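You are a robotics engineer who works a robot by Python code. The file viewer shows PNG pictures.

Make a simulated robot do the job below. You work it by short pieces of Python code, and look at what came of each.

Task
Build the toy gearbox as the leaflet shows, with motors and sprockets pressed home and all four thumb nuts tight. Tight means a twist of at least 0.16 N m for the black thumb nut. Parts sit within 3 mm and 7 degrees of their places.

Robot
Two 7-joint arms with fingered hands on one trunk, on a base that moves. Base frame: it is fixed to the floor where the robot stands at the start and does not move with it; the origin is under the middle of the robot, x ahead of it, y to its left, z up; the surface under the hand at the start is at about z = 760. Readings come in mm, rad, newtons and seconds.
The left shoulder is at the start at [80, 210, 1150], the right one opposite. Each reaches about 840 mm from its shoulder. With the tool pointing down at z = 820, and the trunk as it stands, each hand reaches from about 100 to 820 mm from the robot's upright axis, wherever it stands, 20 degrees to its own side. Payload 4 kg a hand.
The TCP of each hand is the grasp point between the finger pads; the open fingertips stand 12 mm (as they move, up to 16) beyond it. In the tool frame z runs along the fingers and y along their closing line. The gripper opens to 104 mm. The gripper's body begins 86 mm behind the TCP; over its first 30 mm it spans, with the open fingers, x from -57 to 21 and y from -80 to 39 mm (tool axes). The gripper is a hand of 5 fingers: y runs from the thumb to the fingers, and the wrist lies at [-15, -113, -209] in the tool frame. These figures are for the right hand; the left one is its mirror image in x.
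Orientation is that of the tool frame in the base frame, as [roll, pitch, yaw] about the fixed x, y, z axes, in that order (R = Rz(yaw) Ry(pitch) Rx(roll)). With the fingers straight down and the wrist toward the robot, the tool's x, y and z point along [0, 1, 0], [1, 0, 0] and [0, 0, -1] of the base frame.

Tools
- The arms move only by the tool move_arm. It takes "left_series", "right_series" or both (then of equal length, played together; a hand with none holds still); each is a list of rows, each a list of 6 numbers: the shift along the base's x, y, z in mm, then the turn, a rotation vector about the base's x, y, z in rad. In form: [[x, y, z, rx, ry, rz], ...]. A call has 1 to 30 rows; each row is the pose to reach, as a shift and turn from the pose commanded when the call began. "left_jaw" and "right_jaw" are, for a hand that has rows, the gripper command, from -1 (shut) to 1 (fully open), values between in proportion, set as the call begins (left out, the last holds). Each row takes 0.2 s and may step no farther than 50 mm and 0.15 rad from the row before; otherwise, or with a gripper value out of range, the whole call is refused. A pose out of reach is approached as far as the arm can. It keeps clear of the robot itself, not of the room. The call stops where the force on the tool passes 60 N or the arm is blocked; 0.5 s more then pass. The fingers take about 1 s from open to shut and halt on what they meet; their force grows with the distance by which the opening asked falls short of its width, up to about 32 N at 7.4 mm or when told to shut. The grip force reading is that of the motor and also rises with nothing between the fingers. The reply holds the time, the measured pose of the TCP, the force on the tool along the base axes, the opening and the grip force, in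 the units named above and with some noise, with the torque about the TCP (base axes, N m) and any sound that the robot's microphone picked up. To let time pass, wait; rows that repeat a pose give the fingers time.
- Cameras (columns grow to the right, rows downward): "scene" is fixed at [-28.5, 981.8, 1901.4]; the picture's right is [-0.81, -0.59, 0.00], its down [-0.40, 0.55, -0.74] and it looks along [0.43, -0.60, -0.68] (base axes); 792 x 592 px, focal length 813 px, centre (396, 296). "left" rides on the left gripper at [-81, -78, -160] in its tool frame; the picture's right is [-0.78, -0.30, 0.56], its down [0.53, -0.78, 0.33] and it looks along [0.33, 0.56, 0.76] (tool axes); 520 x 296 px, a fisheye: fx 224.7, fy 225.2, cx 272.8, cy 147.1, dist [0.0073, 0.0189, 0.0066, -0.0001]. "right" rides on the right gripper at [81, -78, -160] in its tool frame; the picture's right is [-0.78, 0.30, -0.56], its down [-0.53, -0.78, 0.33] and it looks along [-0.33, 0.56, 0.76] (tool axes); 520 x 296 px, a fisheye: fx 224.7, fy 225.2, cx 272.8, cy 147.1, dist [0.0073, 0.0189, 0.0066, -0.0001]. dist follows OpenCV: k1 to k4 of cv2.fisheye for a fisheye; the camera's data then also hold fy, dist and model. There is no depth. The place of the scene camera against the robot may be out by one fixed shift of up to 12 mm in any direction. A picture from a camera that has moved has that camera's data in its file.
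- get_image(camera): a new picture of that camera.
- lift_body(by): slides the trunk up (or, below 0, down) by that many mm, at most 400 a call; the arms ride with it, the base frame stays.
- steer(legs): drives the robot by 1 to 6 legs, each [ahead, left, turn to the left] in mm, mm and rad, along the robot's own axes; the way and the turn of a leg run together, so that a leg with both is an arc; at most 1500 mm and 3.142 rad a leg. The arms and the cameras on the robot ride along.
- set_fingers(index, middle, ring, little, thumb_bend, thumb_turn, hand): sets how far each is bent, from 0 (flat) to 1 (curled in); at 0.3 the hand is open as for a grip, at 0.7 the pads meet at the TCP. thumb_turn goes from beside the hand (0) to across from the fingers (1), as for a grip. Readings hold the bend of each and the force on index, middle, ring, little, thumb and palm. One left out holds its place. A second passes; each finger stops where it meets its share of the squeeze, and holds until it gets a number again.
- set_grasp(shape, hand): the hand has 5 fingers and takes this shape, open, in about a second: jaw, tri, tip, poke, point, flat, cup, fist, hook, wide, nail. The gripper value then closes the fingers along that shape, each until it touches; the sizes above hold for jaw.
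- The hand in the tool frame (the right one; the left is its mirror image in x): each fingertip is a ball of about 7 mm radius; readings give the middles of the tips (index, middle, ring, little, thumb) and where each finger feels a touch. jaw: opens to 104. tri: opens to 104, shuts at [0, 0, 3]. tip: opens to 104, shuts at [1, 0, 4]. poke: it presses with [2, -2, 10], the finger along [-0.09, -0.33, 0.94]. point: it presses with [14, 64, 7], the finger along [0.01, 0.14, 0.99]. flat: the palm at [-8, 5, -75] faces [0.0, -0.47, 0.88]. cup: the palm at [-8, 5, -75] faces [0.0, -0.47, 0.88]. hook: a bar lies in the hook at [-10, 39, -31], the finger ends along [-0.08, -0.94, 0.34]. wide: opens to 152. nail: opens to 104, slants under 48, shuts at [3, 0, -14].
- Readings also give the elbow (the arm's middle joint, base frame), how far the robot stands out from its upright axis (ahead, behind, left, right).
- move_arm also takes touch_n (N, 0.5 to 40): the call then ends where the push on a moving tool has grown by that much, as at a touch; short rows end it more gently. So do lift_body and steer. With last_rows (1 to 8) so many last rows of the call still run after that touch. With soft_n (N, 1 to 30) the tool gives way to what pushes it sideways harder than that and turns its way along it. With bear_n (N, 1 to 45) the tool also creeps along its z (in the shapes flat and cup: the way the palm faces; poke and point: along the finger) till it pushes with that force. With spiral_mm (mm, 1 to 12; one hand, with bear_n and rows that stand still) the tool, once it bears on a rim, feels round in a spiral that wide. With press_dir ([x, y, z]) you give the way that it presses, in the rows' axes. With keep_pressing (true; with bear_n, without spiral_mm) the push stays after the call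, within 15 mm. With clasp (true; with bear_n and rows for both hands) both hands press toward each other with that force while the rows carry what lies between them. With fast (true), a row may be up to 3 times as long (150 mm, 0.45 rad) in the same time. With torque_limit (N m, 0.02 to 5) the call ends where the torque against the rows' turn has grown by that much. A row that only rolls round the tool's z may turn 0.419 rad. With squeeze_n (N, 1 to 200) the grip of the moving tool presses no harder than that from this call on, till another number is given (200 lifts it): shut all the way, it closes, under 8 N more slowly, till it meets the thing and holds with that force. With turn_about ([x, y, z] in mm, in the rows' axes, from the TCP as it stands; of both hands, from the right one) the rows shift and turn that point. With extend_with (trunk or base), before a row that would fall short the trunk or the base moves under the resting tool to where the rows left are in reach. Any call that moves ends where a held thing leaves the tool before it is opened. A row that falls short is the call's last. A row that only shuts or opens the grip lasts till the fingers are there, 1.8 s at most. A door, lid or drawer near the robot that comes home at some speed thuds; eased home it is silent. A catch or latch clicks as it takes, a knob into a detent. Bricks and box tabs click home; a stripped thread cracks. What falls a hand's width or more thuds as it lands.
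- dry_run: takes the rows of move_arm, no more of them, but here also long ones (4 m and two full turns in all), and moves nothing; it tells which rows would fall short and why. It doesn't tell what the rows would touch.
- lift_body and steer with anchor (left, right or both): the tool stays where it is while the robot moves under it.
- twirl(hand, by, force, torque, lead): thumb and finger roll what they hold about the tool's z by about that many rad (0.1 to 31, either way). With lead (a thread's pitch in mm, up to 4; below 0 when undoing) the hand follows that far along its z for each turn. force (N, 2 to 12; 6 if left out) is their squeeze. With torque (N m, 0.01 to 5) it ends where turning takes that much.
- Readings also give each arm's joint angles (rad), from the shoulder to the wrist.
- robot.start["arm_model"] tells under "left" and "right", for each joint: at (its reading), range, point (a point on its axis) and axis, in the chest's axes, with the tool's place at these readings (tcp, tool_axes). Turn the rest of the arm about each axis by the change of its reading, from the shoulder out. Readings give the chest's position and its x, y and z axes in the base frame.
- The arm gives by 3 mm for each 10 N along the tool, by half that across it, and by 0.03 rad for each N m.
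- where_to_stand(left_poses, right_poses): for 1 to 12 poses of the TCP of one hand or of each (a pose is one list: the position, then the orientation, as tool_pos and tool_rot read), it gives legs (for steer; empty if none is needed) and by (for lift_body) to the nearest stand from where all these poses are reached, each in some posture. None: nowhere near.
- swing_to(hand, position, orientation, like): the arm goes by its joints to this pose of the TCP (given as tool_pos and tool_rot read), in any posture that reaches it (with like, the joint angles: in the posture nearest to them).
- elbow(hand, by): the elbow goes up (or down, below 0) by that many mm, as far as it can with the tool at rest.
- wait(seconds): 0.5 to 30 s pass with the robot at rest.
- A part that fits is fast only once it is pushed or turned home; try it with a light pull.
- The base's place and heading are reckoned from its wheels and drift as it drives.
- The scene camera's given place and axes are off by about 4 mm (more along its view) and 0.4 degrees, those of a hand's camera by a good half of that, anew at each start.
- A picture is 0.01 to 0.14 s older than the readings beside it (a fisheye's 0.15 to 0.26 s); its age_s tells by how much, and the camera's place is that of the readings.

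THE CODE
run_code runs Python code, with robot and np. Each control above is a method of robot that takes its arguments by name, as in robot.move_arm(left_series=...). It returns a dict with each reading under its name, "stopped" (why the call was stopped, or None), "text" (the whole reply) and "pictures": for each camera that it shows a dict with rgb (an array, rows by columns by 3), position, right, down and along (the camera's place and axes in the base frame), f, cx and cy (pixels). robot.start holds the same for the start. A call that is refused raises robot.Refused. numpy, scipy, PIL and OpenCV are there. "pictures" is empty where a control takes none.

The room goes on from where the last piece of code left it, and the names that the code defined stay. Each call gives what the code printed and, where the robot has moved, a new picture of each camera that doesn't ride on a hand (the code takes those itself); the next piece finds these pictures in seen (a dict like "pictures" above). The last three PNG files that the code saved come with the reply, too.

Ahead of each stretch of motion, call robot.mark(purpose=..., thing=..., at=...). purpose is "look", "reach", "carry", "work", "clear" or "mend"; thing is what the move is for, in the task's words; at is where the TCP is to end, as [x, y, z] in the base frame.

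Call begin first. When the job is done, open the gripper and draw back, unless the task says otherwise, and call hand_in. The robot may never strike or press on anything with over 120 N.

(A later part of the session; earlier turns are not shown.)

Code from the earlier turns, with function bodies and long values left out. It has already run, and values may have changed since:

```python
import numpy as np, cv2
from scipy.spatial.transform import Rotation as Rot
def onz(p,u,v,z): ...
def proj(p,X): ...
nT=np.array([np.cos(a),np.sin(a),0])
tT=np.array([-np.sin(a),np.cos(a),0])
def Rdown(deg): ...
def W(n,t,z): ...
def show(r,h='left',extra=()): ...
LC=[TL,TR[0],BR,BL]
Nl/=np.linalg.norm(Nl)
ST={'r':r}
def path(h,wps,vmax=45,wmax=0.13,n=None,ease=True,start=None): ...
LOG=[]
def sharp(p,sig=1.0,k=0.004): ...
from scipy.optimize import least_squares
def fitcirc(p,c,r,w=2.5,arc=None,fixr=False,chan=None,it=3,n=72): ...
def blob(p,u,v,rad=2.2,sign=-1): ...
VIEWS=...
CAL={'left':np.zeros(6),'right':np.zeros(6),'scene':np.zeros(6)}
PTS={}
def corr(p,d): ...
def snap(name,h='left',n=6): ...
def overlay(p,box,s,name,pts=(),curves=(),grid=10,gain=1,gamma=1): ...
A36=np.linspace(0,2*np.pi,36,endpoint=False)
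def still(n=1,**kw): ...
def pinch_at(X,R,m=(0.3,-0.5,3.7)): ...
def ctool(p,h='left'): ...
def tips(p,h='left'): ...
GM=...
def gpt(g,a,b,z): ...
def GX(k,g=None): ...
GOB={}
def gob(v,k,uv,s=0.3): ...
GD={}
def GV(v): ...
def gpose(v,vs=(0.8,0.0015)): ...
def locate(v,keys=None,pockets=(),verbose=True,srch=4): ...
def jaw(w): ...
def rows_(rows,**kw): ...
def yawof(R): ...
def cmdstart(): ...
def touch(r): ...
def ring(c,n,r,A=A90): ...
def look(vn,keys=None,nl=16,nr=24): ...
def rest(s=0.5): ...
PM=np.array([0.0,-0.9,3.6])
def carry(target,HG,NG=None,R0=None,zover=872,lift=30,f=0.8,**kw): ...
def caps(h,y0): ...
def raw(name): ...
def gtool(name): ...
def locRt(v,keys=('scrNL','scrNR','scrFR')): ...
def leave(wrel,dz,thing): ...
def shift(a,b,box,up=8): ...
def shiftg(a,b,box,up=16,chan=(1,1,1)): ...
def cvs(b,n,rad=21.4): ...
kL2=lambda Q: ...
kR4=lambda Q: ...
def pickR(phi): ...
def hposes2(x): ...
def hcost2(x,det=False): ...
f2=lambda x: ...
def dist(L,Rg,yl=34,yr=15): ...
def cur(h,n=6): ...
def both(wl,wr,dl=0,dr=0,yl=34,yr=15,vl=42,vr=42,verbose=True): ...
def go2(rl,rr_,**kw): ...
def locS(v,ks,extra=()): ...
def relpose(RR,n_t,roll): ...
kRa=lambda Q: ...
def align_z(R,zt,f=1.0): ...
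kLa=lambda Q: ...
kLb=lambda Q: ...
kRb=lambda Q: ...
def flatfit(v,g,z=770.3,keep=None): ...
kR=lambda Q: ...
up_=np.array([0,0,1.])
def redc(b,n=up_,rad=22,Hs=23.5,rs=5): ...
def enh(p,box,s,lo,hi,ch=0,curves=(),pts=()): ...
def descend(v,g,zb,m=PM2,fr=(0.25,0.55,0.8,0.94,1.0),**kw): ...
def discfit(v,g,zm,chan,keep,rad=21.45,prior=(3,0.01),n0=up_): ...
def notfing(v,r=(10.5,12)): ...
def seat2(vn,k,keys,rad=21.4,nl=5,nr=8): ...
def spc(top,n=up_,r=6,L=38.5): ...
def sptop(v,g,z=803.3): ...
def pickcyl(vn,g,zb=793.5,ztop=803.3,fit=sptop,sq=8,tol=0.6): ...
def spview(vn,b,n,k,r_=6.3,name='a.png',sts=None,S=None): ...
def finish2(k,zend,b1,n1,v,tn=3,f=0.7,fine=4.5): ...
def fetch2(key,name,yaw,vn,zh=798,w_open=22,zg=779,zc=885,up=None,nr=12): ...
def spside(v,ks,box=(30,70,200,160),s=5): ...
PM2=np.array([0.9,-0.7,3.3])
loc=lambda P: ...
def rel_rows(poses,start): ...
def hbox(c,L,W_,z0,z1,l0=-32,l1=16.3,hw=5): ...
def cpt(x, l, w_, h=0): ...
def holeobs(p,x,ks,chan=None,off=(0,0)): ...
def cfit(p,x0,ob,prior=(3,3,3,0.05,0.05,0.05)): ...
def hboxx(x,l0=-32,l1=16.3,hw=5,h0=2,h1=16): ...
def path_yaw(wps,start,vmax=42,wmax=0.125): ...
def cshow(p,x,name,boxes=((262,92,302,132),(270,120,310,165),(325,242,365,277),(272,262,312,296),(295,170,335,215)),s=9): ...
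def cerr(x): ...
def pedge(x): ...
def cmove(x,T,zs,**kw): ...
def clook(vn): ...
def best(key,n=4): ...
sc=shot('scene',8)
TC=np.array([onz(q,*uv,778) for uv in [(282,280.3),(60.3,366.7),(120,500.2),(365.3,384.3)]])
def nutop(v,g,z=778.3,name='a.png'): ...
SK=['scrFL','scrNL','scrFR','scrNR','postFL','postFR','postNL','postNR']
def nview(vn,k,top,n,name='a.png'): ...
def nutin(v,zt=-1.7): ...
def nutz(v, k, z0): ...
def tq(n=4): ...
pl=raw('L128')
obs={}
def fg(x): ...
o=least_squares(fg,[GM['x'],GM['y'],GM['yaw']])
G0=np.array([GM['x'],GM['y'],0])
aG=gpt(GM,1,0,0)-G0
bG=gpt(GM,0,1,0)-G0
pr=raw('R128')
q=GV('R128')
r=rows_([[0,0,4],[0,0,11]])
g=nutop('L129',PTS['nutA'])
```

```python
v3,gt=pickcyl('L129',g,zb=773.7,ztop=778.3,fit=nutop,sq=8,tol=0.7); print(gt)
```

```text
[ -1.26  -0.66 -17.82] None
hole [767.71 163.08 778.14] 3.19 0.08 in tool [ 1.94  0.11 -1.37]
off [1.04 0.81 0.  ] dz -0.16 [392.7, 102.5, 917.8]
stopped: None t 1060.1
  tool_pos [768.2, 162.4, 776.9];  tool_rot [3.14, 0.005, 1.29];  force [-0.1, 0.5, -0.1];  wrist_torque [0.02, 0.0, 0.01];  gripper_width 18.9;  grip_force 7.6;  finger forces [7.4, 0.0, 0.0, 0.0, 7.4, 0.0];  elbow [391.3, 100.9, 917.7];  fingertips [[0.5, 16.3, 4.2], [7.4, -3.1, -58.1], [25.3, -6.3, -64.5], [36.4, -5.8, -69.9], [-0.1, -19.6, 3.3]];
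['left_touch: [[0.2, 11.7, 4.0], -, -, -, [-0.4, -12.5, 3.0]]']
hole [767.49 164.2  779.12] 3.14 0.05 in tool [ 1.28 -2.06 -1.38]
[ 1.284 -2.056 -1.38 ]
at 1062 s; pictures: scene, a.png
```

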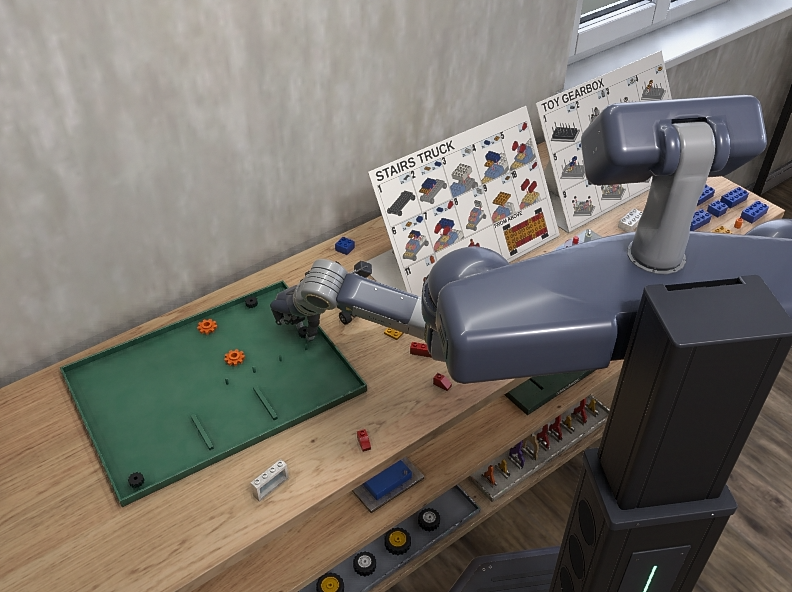

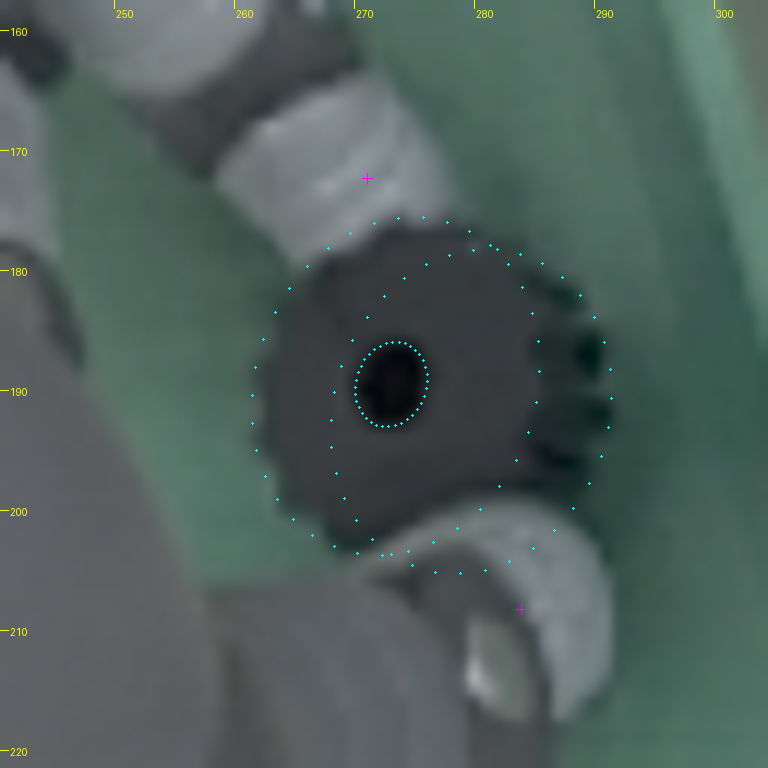

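```python
k='postFR'; HG=gt+[0,0,13.8]
robot.mark(purpose='carry',thing='thumb nut',at=[round(float(GX(k)[0])),round(float(GX(k)[1])),848])
r=carry(GX(k)+[0,0,5],HG,R0=Rdown(-42),zover=874,lift=30,pre=(3,10)); print(touch(r))
T,R=look('130',keys=['scrFL','scrNL','scrFR','scrNR','postNR'],nl=5,nr=10); print(T,yawof(R),R[:,2])
gt=nutin('L130',gt[2]); top=T+R@gt; nview('130',k,top,-R[:,2]); print(top-GX(k))
```

```text
stopped: None t 1071.5
  tool_pos [430.9, -378.6, 856.4];  tool_rot [3.142, 0.002, 0.835];  force [0.1, 0.3, -0.2];  wrist_torque [0.0, 0.01, 0.02];  gripper_width 18.9;  grip_force 7.9;  finger forces [7.2, 0.1, 0.0, 0.1, 7.2, 0.0];  elbow [298.9, 4.6, 1059.1];  fingertips [[0.5, 16.3, 4.2], [8.6, -1.8, -57.6], [24.7, -4.5, -65.6], [36.6, -5.2, -71.1], [-0.3, -17.8, 3.5]];
['left_touch: [[-0.6, 11.5, 3.8], -, -, -, [0.1, -13.2, 2.7]]']
L130 delta [-0.14  1.11  0.44] [-1.2  0.2  0.2] {'scrFR': [0.1, 0.1], 'scrNR': [-0.0, -0.0], 'postNR': [-0.2, -0.1]}
[ 429.776 -378.252  855.857] -42.19864353154907 [-0.002 -0.001 -1.   ]
hole [ 429.11 -377.74  857.93] 3.04 0.11 in tool [ 0.85 -1.62 -1.38]
[-0.311 -0.106 17.109]
at 1076 s; pictures: scene, a.png
```

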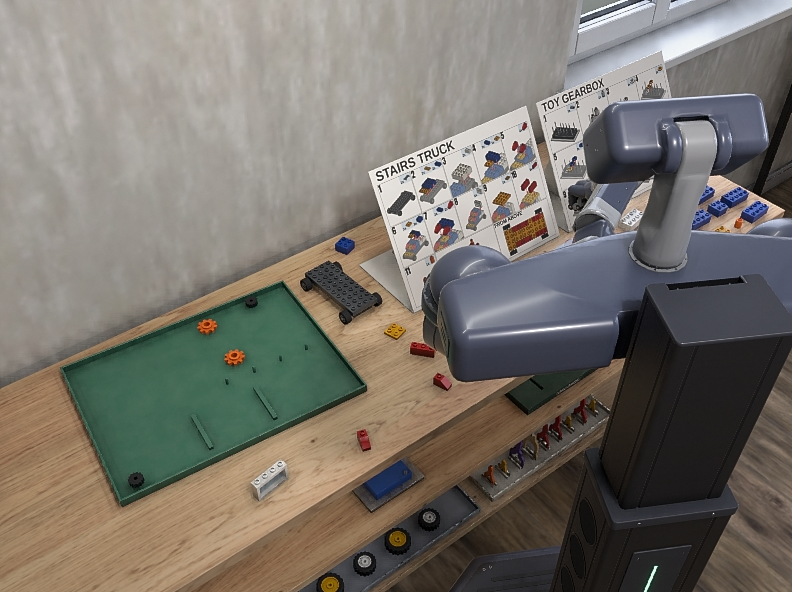

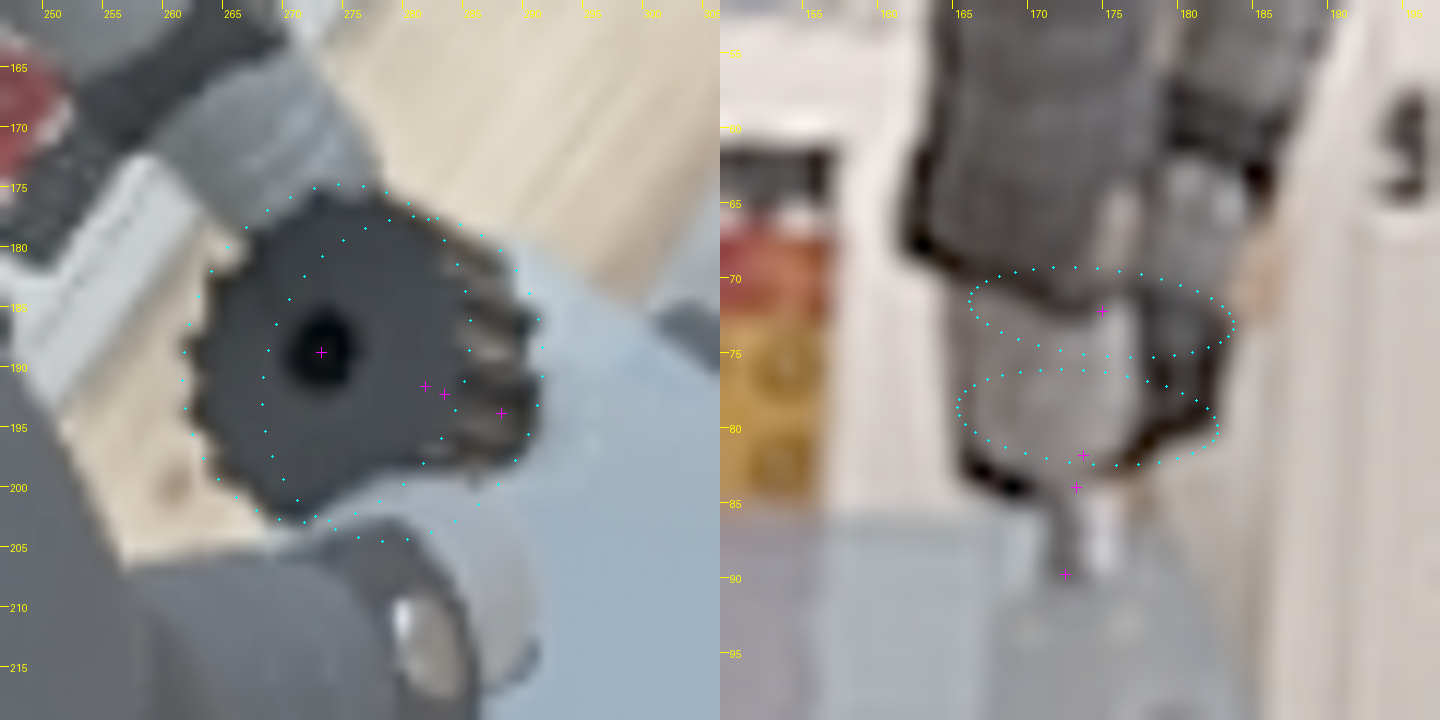

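```python
def nutdown(k,top,vn,keys,tn=2.5):
    off=top-GX(k); d=-off[:2]; h=off[2]-9.4     # way to the thread's start
    zs=[0.3,0.9]+list(np.arange(2.0,h+2.6,1.1))
    r=rows_([[d[0],d[1],-z] for z in zs],touch_n=tn); print(r['stopped'],r['left_force']); r=rest(); show(r,extra=('mean force',)); print(touch(r))
    T,R=look(vn,keys=keys,nl=4,nr=6); z=nutz('L'+vn,k,849.5); print(T,'nut in tool',R.T@(np.r_[GX(k)[:2],z]-T)); nview(vn,k,np.r_[GX(k)[:2],z],up_); return T,R,z
T,R,z=nutdown(k,top,'131',['scrFL','scrNL','scrFR','scrNR','postNR'])
```

```text
stopped in row 10 (left hand): the force on the tool changed by as much as was asked; the commanded pose now lies on the row's line, as far along as the tool got [1.1, -0.8, 0.5]
stopped: None t 1081.8
  tool_pos [430.8, -378.4, 849.4];  tool_rot [3.142, 0.002, 0.835];  force [1.6, -1.5, 1.8];  wrist_torque [0.01, -0.02, 0.01];  gripper_width 18.9;  grip_force 7.6;  finger forces [8.2, 0.0, 0.0, 0.1, 7.1, 0.0];  elbow [299.5, 8.4, 1057.5];  mean force [0.84, -1.04, 1.11];
['left_touch: [[0.1, 10.6, 4.9], -, -, -, [0.4, -13.4, 3.1]]']
L131 delta [0.84 0.56 0.83] [-0.4  0.7  0.3] {'scrFR': [0.2, 0.1], 'scrNR': [-0.2, -0.0], 'postNR': [0.1, -0.1]}
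nut top 849.8 miss px 0.1 r 3.11 0.07
[ 429.822 -378.087  848.799] nut in tool [ 0.986 -1.379 -0.999]
at 1085 s; pictures: scene, a.png
```

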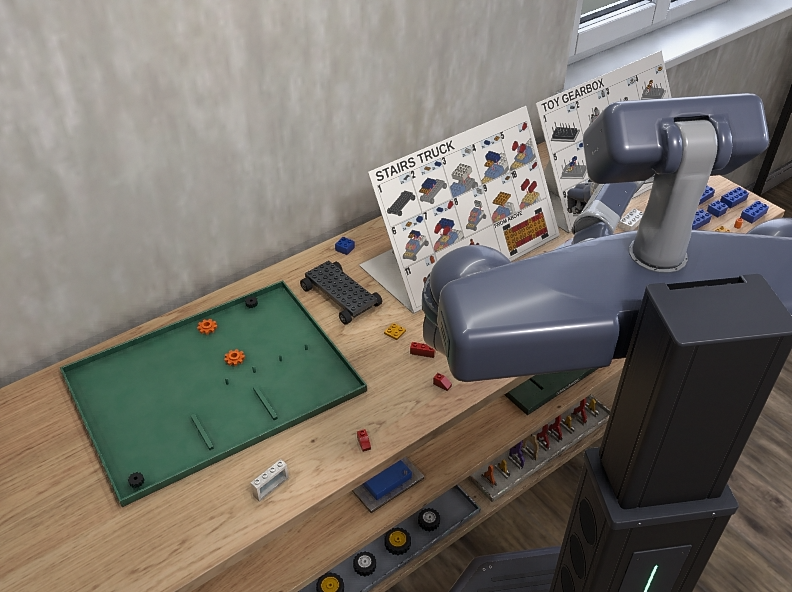

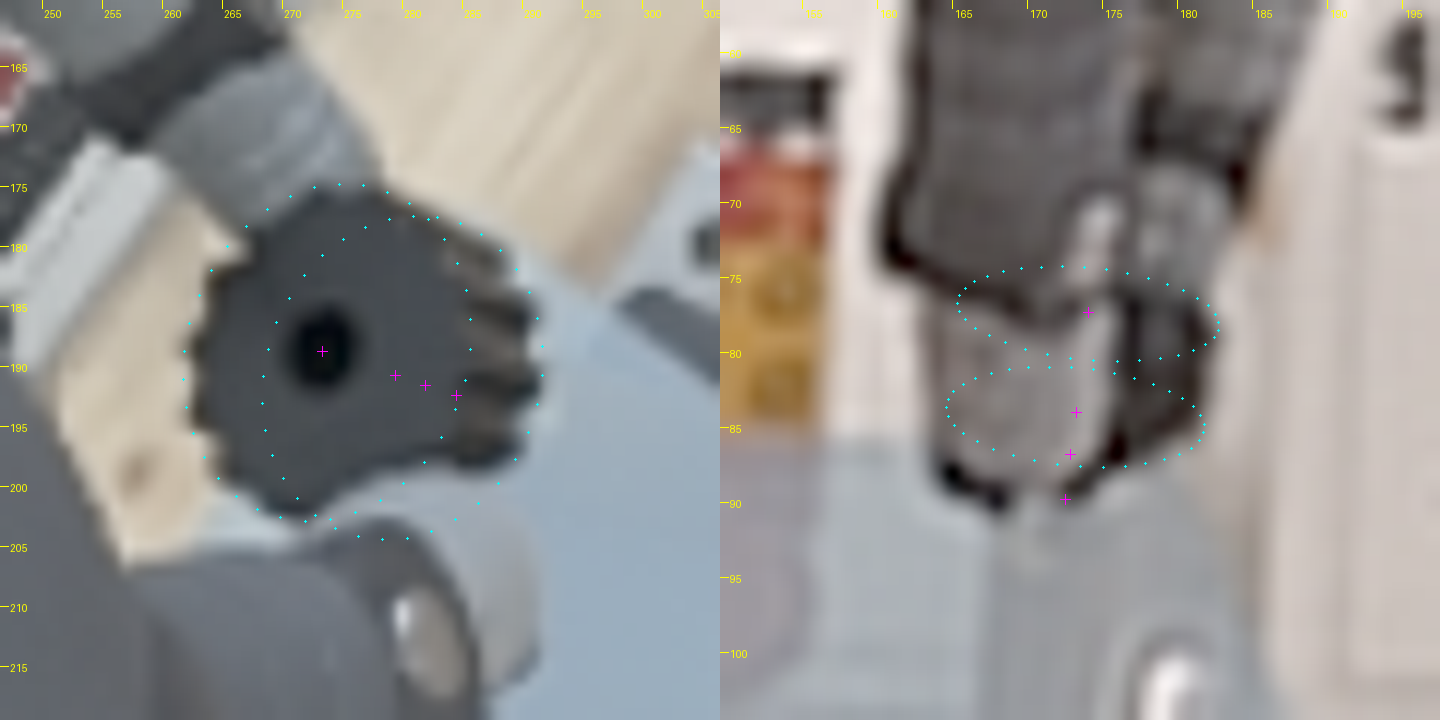

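```python
robot.mark(purpose='work',thing='thumb nut',at=[430,-378,845])
def tw(by,lead,vn,keys,**kw):
    r=robot.twirl(hand='left',by=by,lead=lead,**kw); ST['r']=r; LOG.append(r); show(r,extra=('fingertips',)); print(touch(r)); r=rest()
    T,R=look(vn,keys=keys,nl=6,nr=8); z=nutz('L'+vn,k,T[2]+1); print(T,yawof(R),'nut in tool',R.T@(np.r_[GX(k)[:2],z]-T)); nview(vn,k,np.r_[GX(k)[:2],z],up_); return T,R,z
T,R,z=tw(12.6,1.25,'132',['scrFL','scrNL','scrFR','scrNR','postNR'],force=6)
```

```text
stopped: None t 1127.4
  tool_pos [430.3, -377.5, 846.7];  tool_rot [3.142, 0.002, 0.835];  force [-0.8, -0.1, 0.7];  wrist_torque [-0.01, 0.0, -0.01];  gripper_width 28.9;  grip_force 0.1;  finger forces [0.1, 0.0, 0.0, 0.0, 0.0, 0.1];  elbow [300.4, 8.7, 1051.8];  fingertips [[-2.0, 21.0, 4.0], [8.3, -2.9, -51.4], [25.4, -5.6, -58.6], [36.9, -6.9, -65.5], [1.4, -21.8, 3.0]];
  >> fingers rolled: 12.601
  >> strokes: 21
[]
L132 delta [0.48 1.33 0.24] [-0.8  0.8  0.8] {'scrFR': [0.2, -0.0], 'scrNR': [-0.1, 0.0]}
nut top 846.9 miss px 0.06 r 3.04 0.11
[ 430.277 -377.895  845.882] -42.116161092948936 nut in tool [ 0.541 -1.588 -1.015]
at 1133 s; pictures: scene, a.png
```

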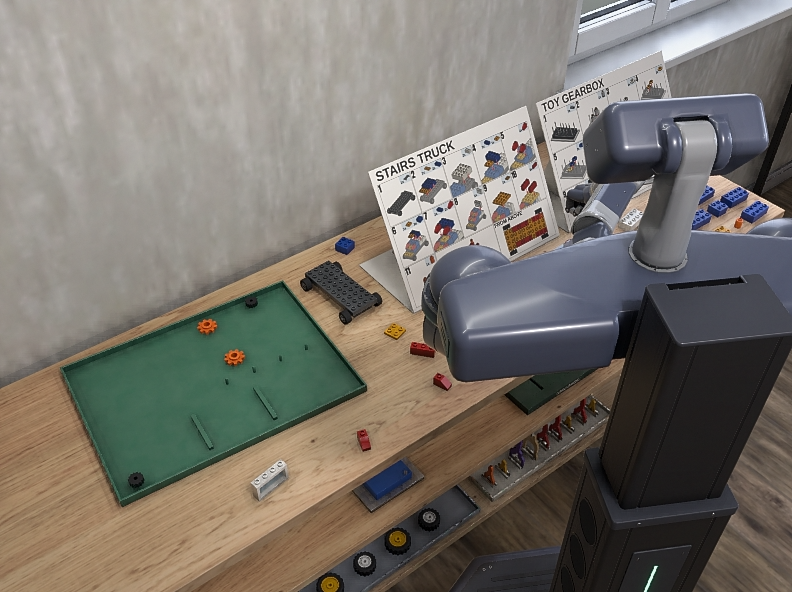

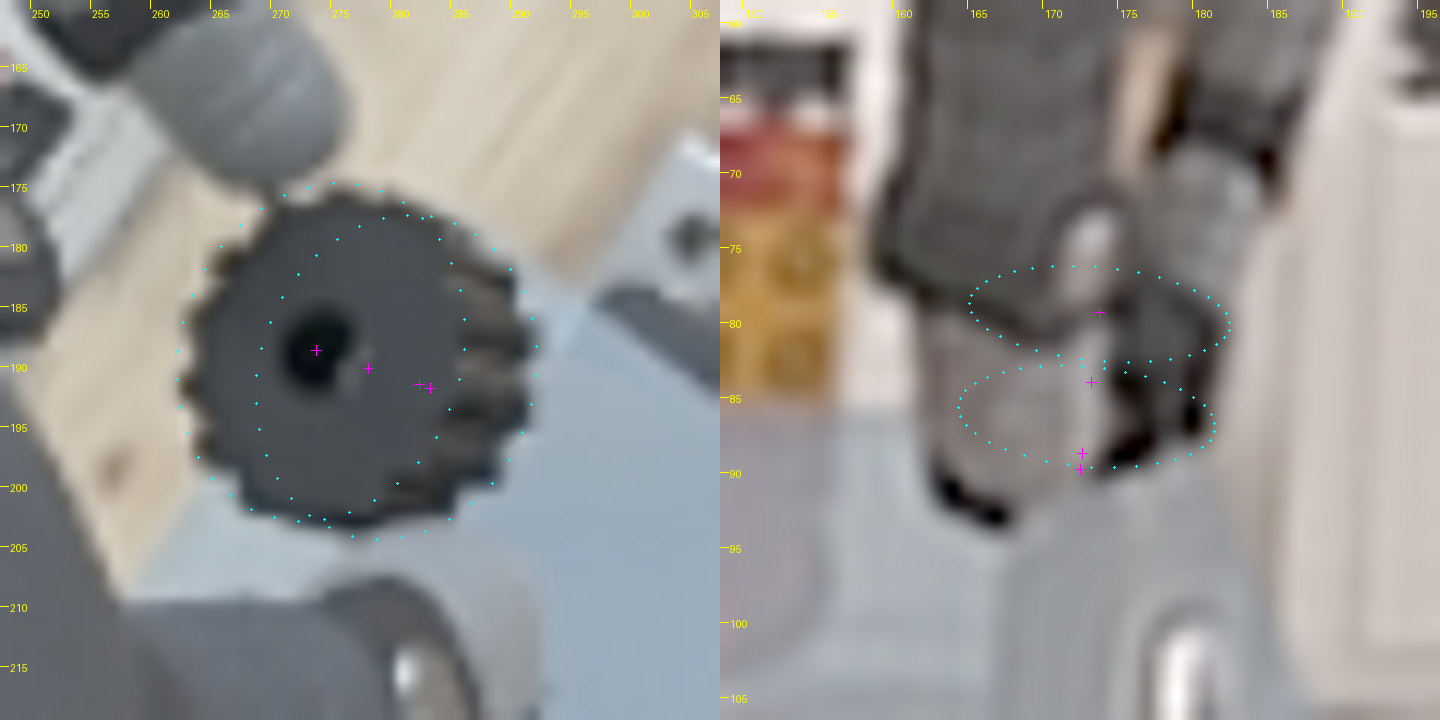

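```python
T,R,z=tw(7.5,0.9,'133',['scrFL','scrNL','scrFR','scrNR','postNR'],force=6)
```

```text
stopped: None t 1180.9
  tool_pos [434.1, -378.5, 846.3];  tool_rot [-3.137, -0.002, 0.096];  force [-0.6, 1.0, -0.9];  wrist_torque [-0.03, -0.01, 0.0];  gripper_width 27.6;  grip_force 0.0;  finger forces [0.0, 0.0, 0.1, 0.0, 0.0, 0.1];  elbow [322.7, 16.9, 1027.4];  fingertips [[0.1, 22.4, 4.5], [9.1, -4.5, -48.0], [24.9, -7.1, -55.7], [35.5, -8.9, -62.0], [0.2, -22.0, 3.1]];
  >> fingers rolled: 7.505
  >> strokes: 12
[]
L133 delta [ 0.92  0.19 -0.46] [-0.2  0.9  0. ] {'scrNR': [0.0, 0.0], 'postNR': [0.0, -0.0]}
nut top 845.45 miss px 0.19 r 3.02 0.1
[ 432.331 -377.276  845.716] -84.4831404650495 nut in tool [-2.773 -1.116  0.265]
at 1186 s; pictures: scene, a.png
```

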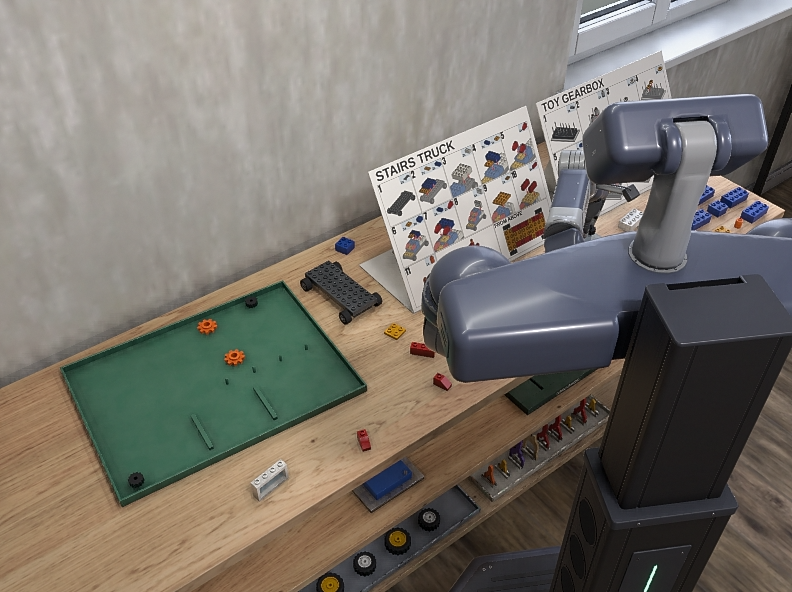

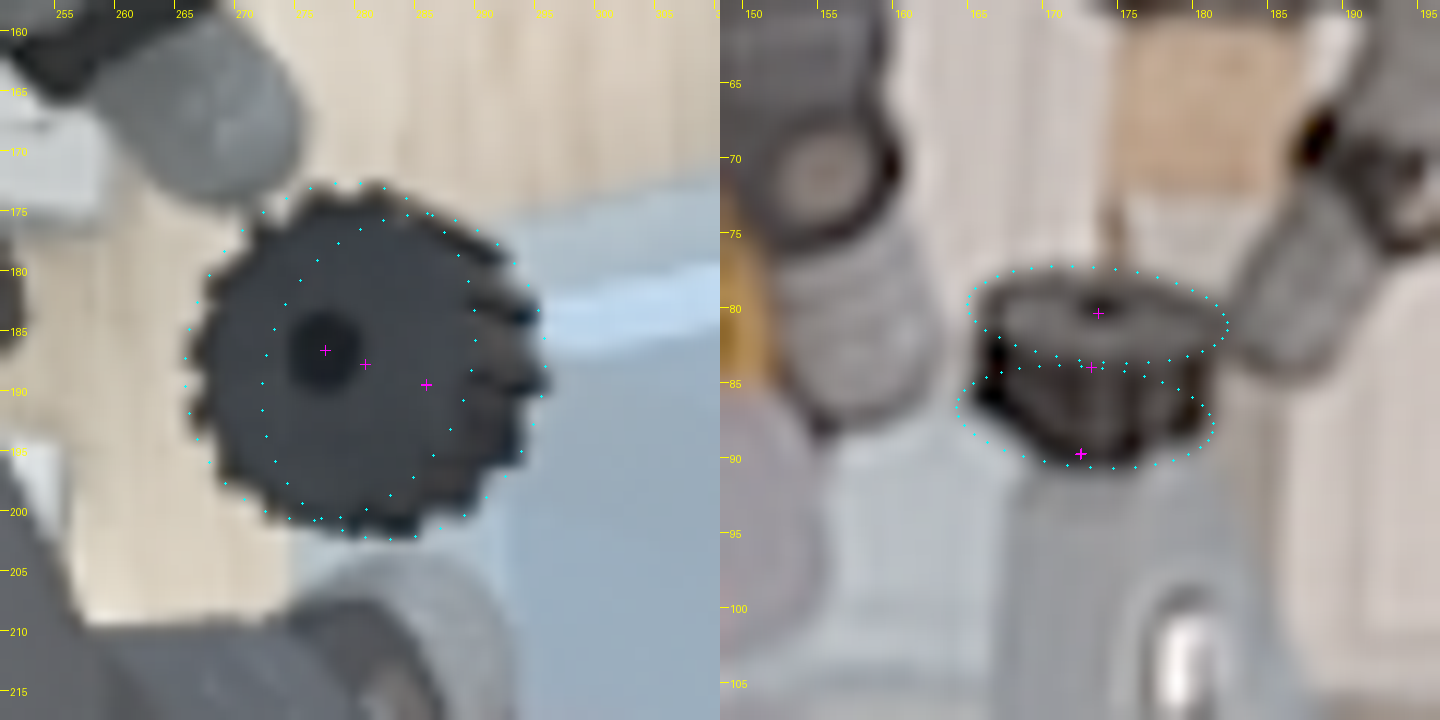

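```python
def leafclear(X0,R0,rows):
    A,ra=caps('left',25); m=[]
    for w in rows:
        P=X0+w[:3]+A@(Rot.from_rotvec(w[3:]).as_matrix()@R0).T; ok=(P[:,2]<1090)&(P@tT<185)
        m.append(((P-LC[3])@Nl-ra)[ok].min() if ok.any() else 999)
    return np.round(m)
X0,R0=cmdstart(); Re=Rdown(-78); Xe=pinch_at([*PTS['nutB'][:2],792],Re,m=PM)
M=W(560,200,888); d=(Xe-M)[:2]; d/=np.linalg.norm(d)
w=[(X0+[0,0,24],R0),(np.r_[(X0+70*bG-5*aG)[:2],886],Rdown(-80)),(M,Rdown(-70)),(np.r_[Xe[:2]-d*90,872],Rdown(-76)),(np.r_[Xe[:2]-d*10,Xe[2]+30],Re),(Xe,Re)]
rows=path('left',w,start=(X0,R0),vmax=46); rows=np.vstack([[[0,0,5,0,0,0]],rows]) if rows[0,2]>12 else rows
print(rows[:4].round(1),len(rows)); print(leafclear(X0,R0,rows)); print(robot.dry_run(left_series=rows.tolist())['text'][:400])
print([round(float((X0+w_[:3])@tT)) for w_ in rows])
```

```text
[[ 0.   0.   5.   0.   0.   0. ]
 [ 0.   0.  24.1 -0.   0.   0. ]
 [ 6.  39.7 37.7 -0.   0.   0. ]
 [14.5 82.5 40.1 -0.   0.   0.1]] 22
[ 94. 103. 114. 119. 121. 122. 122. 120. 116. 110. 101.  89. 999. 999. 999. 999. 999. 999. 999. 999. 999. 999.]
every row is in reach
left fingertips at the last pose, as now bent (base frame): [[917.0, 139.0, 791.0], [919.0, 166.0, 842.0], [935.0, 172.0, 850.0], [946.0, 177.0, 857.0], [908.0, 182.0, 792.0]]
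[-239, -239, -200, -156, -112, -69, -25, 19, 62, 106, 148, 189, 224, 254, 280, 304, 329, 355, 380, 403, 412, 414]
at 1192 s; pictures: scene
```

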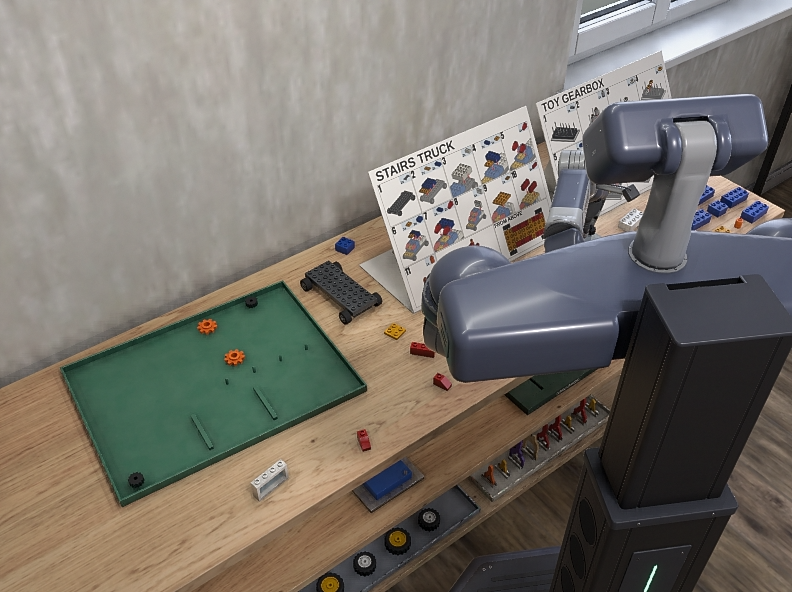

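```python
q=corr(sc,CAL['scene'])
overlay(q,(130,240,330,340),5,'a.png',gamma=0.9,grid=10,curves=[np.array([W(n,t,760) for t in np.arange(250,800,10)]) for n in (900,)])
A,ra=caps('left',25); P=Xe-[0,0,15]+A@Re.T; print((P@nT+ra).max())
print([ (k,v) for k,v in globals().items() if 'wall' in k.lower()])
```

```text
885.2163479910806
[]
at 1192 s; pictures: a.png
```

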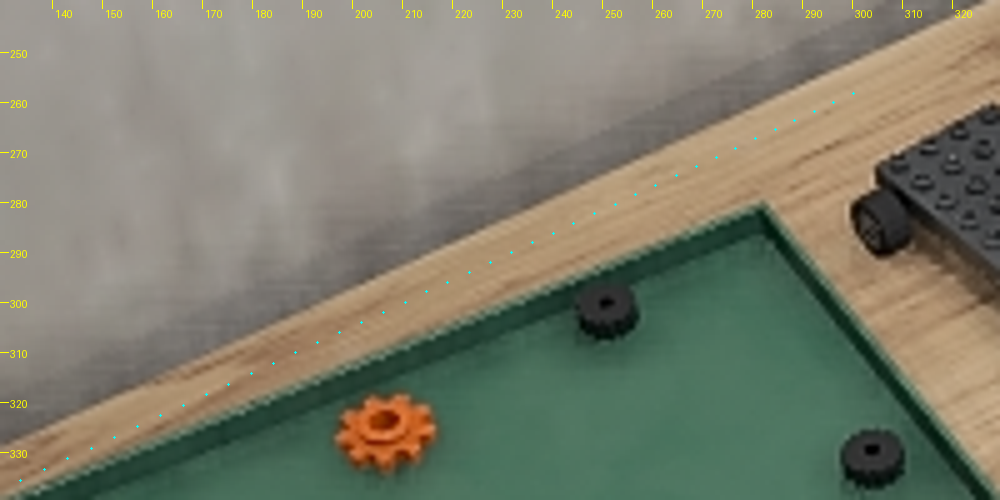

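```python
robot.mark(purpose='reach',thing='thumb nut',at=[911,162,777])
rows_(rows,left_jaw=jaw(33)); r=rest(); show(r,extra=('fingertips','joint angles'))
snap('L134',n=6); g=nutop('L134',PTS['nutB'])
```

```text
stopped: None t 1198.3
  tool_pos [912.5, 159.2, 797.1];  tool_rot [-3.141, 0.001, 0.209];  force [0.4, 0.1, -0.4];  wrist_torque [0.04, -0.01, 0.01];  gripper_width 29.7;  grip_force 0.0;  finger forces [0.1, 0.0, 0.0, 0.1, 0.1, 0.1];  elbow [605.2, 232.6, 1024.2];  fingertips [[0.5, 23.9, 3.5], [7.6, -4.1, -46.8], [25.3, -6.6, -55.0], [35.5, -8.9, -62.0], [0.2, -23.9, 3.2]];  joint angles [0.627, 1.208, 0.84, 0.375, -0.122, -1.426, -1.548];
hole [912.99 162.   778.3 ] 3.07 0.07 in tool [ 1.53 -2.12 19.2 ]
at 1200 s; pictures: scene, a.png
```

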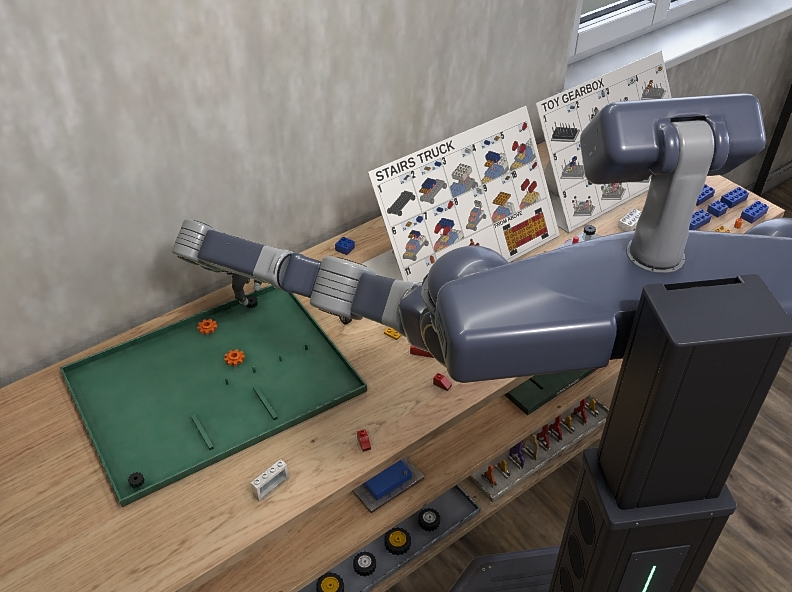

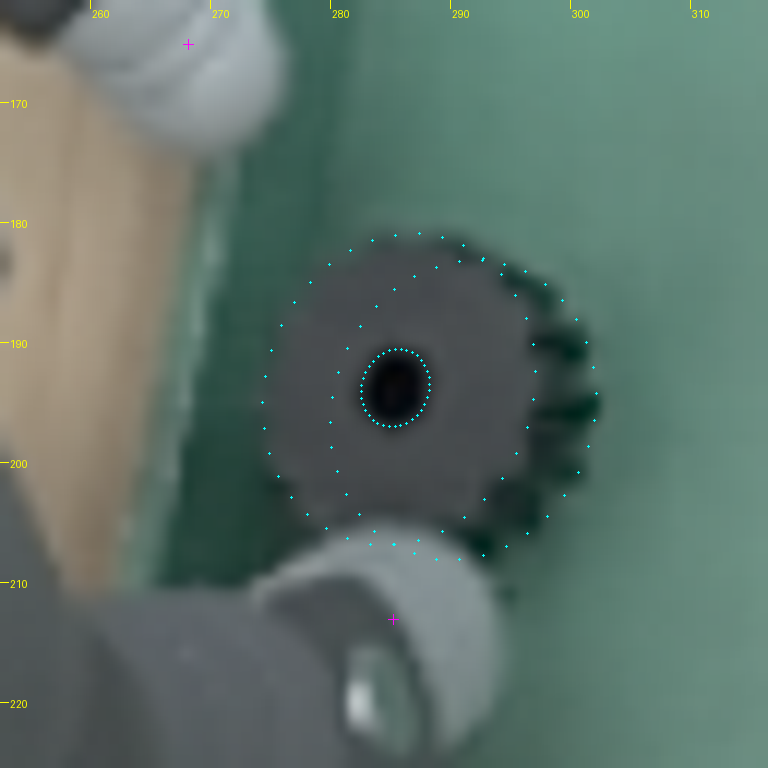

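```python
v3,gt=pickcyl('L134',g,zb=773.7,ztop=778.3,fit=nutop,sq=8,tol=0.7); print(gt)
```

```text
[  0.3    1.49 -20.51] stopped in row 3 (left hand): the force on the tool changed by as much as was asked; the commanded pose now lies on the row's line, as far along as the tool got
hole [914.2  163.96 778.56] 3.11 0.11 in tool [ 0.44 -1.74 10.96]
off [-0.46 -1.04  0.  ] dz 0.26 [604.4, 233.2, 1022.2]
stopped: None t 1209.3
  tool_pos [913.0, 160.4, 789.1];  tool_rot [-3.141, 0.001, 0.209];  force [0.2, -0.1, -0.4];  wrist_torque [-0.01, -0.02, 0.01];  gripper_width 1.1;  grip_force 7.7;  finger forces [7.2, 0.0, 0.0, 0.1, 7.2, 0.0];  elbow [603.5, 233.1, 1023.1];  fingertips [[-0.9, 8.2, 4.0], [8.4, -3.2, -57.6], [25.4, -4.3, -65.1], [35.6, -5.8, -70.2], [-0.2, -11.7, 2.9]];
['left_touch: [[-0.4, 10.6, 12.2], -, -, -, [-1.2, -15.2, 12.5]]']
hole [912.59 161.97 778.67] 3.59 0.41 in tool [-1.56 -0.13 10.97]
[-1.559 -0.133 10.967]
at 1211 s; pictures: scene, a.png
```

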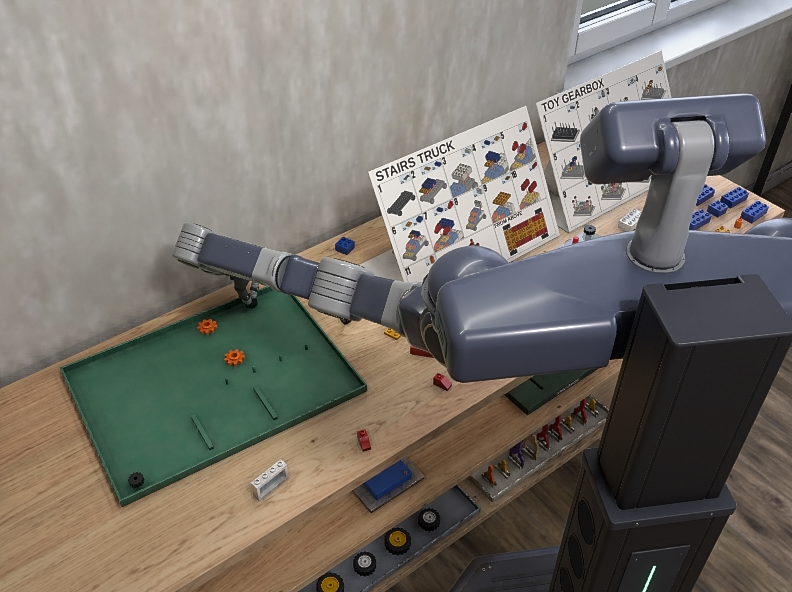

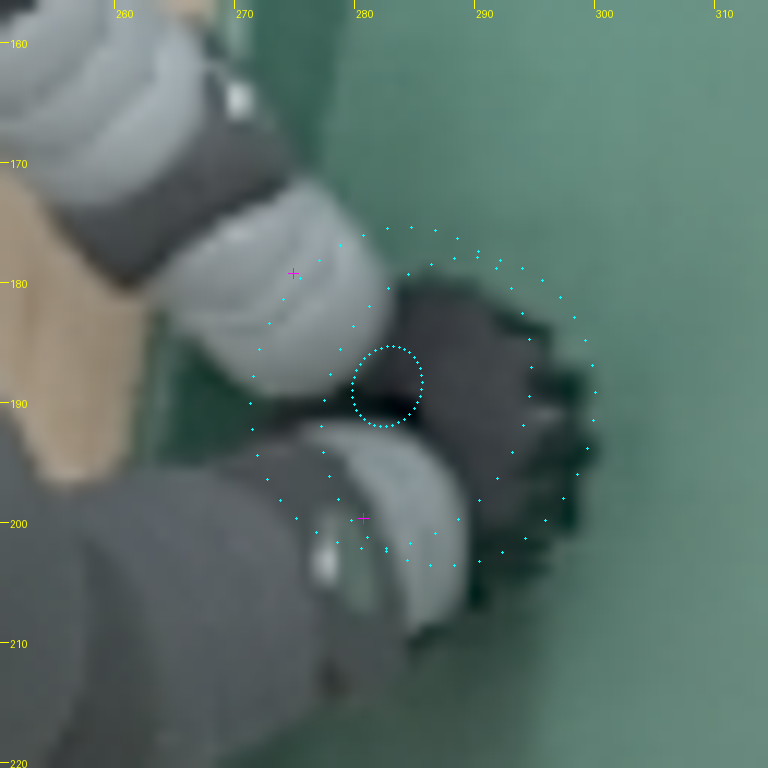

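```python
print(touch(LOG[-3]),LOG[-3]['left_finger forces'],LOG[-3]['left_force'])
p=raw('L134b'); X,R=ctool(VIEWS['L134b'][0]); g=X+R@np.array([0.44,-1.74,10.96])
e=(TC[1]-TC[0]); e/=np.linalg.norm(e); nW=np.array([e[1],-e[0],0]); print(nW)
cur_=[np.array([np.r_[(g+d*nW+s*e)[:2],z] for s in np.arange(-50,50,4)]) for d,z in ((21,764.5),(21,777),(24,777))]
overlay(p,(240,120,320,240),8,'a.png',curves=cur_+[ring(g,up_,12,A36)],pts=list(tips(VIEWS['L134b'][0])[[0,4]]),gamma=0.7)
print((tips(VIEWS['L134b'][0])[0]-g)@nW, VIEWS['L134b'][0]['r']['left_fingertips'], touch(VIEWS['L134b'][0]['r']))
```

```text
[] [0.1, 0.0, 0.0, 0.2, 0.0, 0.0] [0.1, -0.4, 0.3]
[ 0.926 -0.377  0.   ]
13.494859430862121 [[0.0, 22.9, 3.3], [7.6, -4.1, -46.8], [25.3, -6.6, -55.0], [35.5, -8.9, -62.0], [0.2, -23.9, 3.2]] []
at 1211 s; pictures: a.png
```

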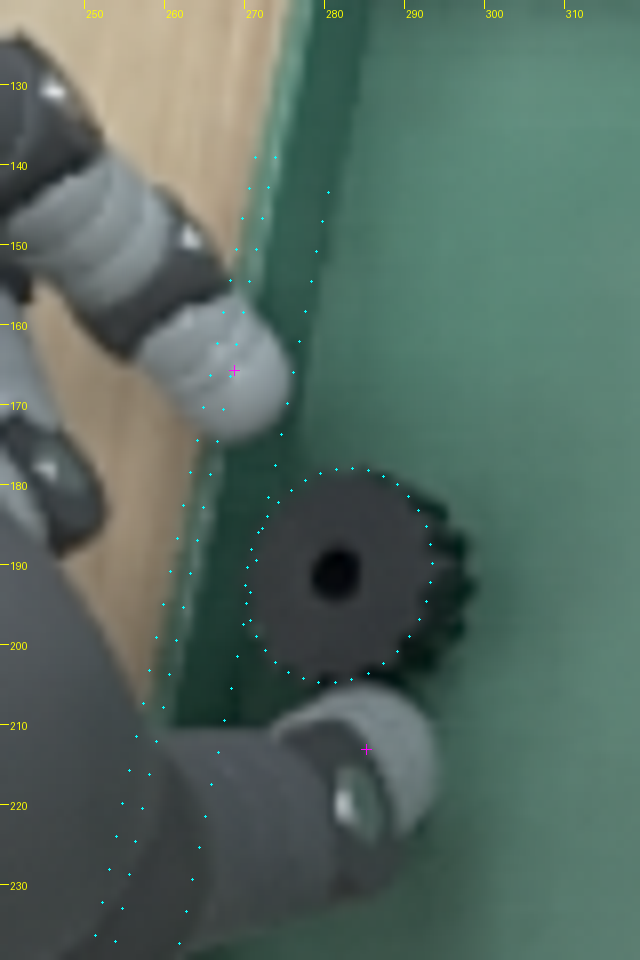

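```python
robot.mark(purpose='mend',thing='thumb nut',at=[913,163,777])
X,R=ctool(VIEWS['L134c'][0]); d=R@np.array([-1.7,-1.6,0]); d[2]=1.0
for a in (-10,-8,-6):
    t=robot.dry_run(left_series=[[d[0],d[1],z,0,0,np.radians(a)*f] for z,f in ((1,.5),(1,1),(-13,1))])['text']; print(a,t[:150])
    if t.startswith('every row'): break
```

```text
-10 left hand would fall short: row 3 (row 3: joint 4 at its end (1 is at the shoulder); short by 8.0 mm and 0.0 rad; the last pose is in reach with the t
-8 every row is in reach
left fingertips at the last pose, as now bent (base frame): [[910.0, 155.0, 772.0], [918.0, 167.0, 834.0], [935.0, 170.0, 841.0]
at 1212 s; pictures: scene
```

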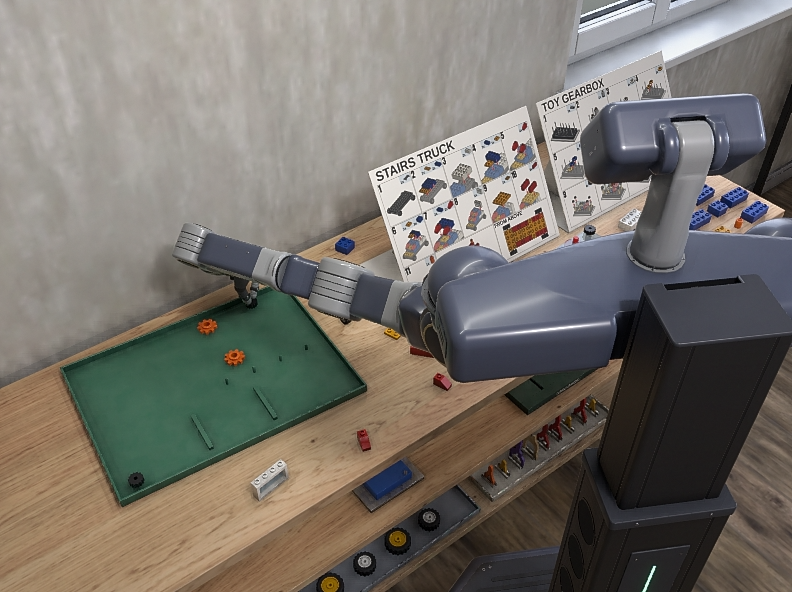

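```python
r=rows_([[0,0,0],[0,0,0],[d[0],d[1],0.5,0,0,np.radians(-6.5)]],left_jaw=jaw(29)); r=rest(); show(r,extra=('fingertips','joint angles'))
snap('L135',n=6); g=nutop('L135',g); print((tips(L135)[0]-g)@nW)
```

```text
stopped: None t 1216.3
  tool_pos [910.7, 162.6, 790.1];  tool_rot [-3.14, 0.006, 0.096];  force [-0.3, 0.4, -0.2];  wrist_torque [0.02, -0.01, -0.01];  gripper_width 28.9;  grip_force 0.1;  finger forces [0.1, 0.0, 0.0, 0.0, 0.0, 0.0];  elbow [618.8, 257.4, 1046.3];  fingertips [[0.2, 22.4, 3.6], [8.7, -4.2, -48.2], [24.8, -6.8, -55.5], [37.1, -8.3, -62.1], [0.6, -22.2, 3.1]];  joint angles [0.721, 1.279, 0.813, 0.145, -0.129, -1.379, -1.63];
hole [911.61 163.27 778.3 ] 3.08 0.07 in tool [ 1.14 -1.24 10.67]
10.150923020668811
at 1219 s; pictures: scene, a.png
```

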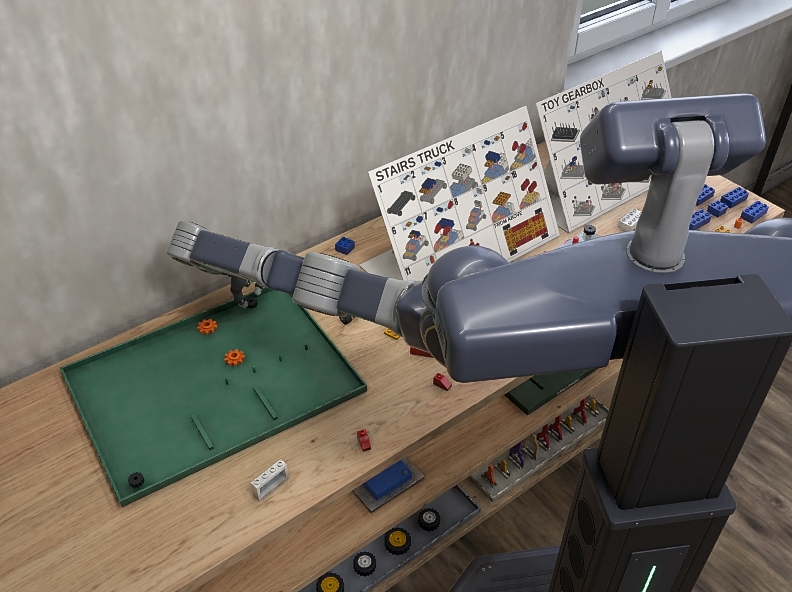

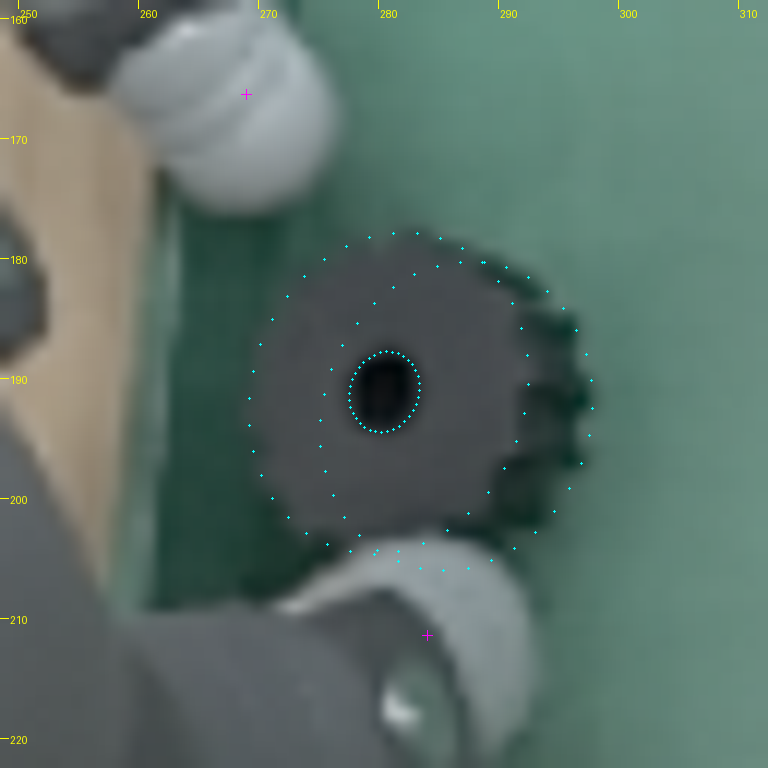

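```python
def picknut(vn,g,zb=773.7,sq=8,tol=0.7,m=PM2):
    r=descend(vn,g,zb,m=m,touch_n=2); v2=vn+'b'; snap(v2,n=4); X,R=ctool(VIEWS[v2][0])
    dz=(X[2]-r['left_tool_pos'][2])/2; g=nutop(v2,g,778.3+dz); gt=R.T@(g-X); e=np.array([gt[0]-PM2[0],gt[1]-PM2[1],0]); print('off',e.round(2),'z',X[2],r['left_tool_pos'],r['left_elbow'])
    if gt[2]>0.0: print('NOT DOWN'); return None
    if abs(e[0])>tol or abs(e[1])>1.2: d=R@e; rows_([d,d])
    r=still(2,left_jaw=-1,squeeze_n=sq); r=rest(); show(r,extra=('fingertips',)); print(touch(r))
    v3=vn+'c'; snap(v3,n=3); X,R=ctool(VIEWS[v3][0]); g=nutop(v3,X+R@np.r_[PM2[:2],gt[2]],X[2]-gt[2]); return R.T@(g-X)
gt=picknut('L135',g,zb=773.2); print(gt)
```

```text
[  0.15   0.57 -12.47] None
hole [911.74 162.61 778.89] 3.21 0.09 in tool [ 2.06  0.03 -1.22]
off [1.16 0.73 0.  ] z 777.6831403988879 [910.6, 163.3, 776.5] [619.6, 263.0, 1041.8]
stopped: None t 1226.8
  tool_pos [911.5, 162.4, 777.5];  tool_rot [-3.14, 0.006, 0.096];  force [0.2, -0.2, 0.3];  wrist_torque [0.04, -0.02, 0.0];  gripper_width 21.9;  grip_force 8.0;  finger forces [7.2, 0.0, 0.1, 0.1, 7.1, 0.1];  elbow [621.1, 268.4, 1048.4];  fingertips [[0.5, 16.3, 3.9], [7.4, -4.9, -58.6], [25.1, -7.0, -63.5], [36.9, -6.9, -68.7], [0.4, -17.5, 3.3]];
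['left_touch: [[0.4, 12.7, 4.4], -, -, -, [-1.1, -12.1, 3.1]]']
hole [911.88 162.14 777.93] 3.14 0.05 in tool [ 1.05 -0.07 -1.23]
[ 1.053 -0.068 -1.226]
at 1228 s; pictures: scene, a.png
```

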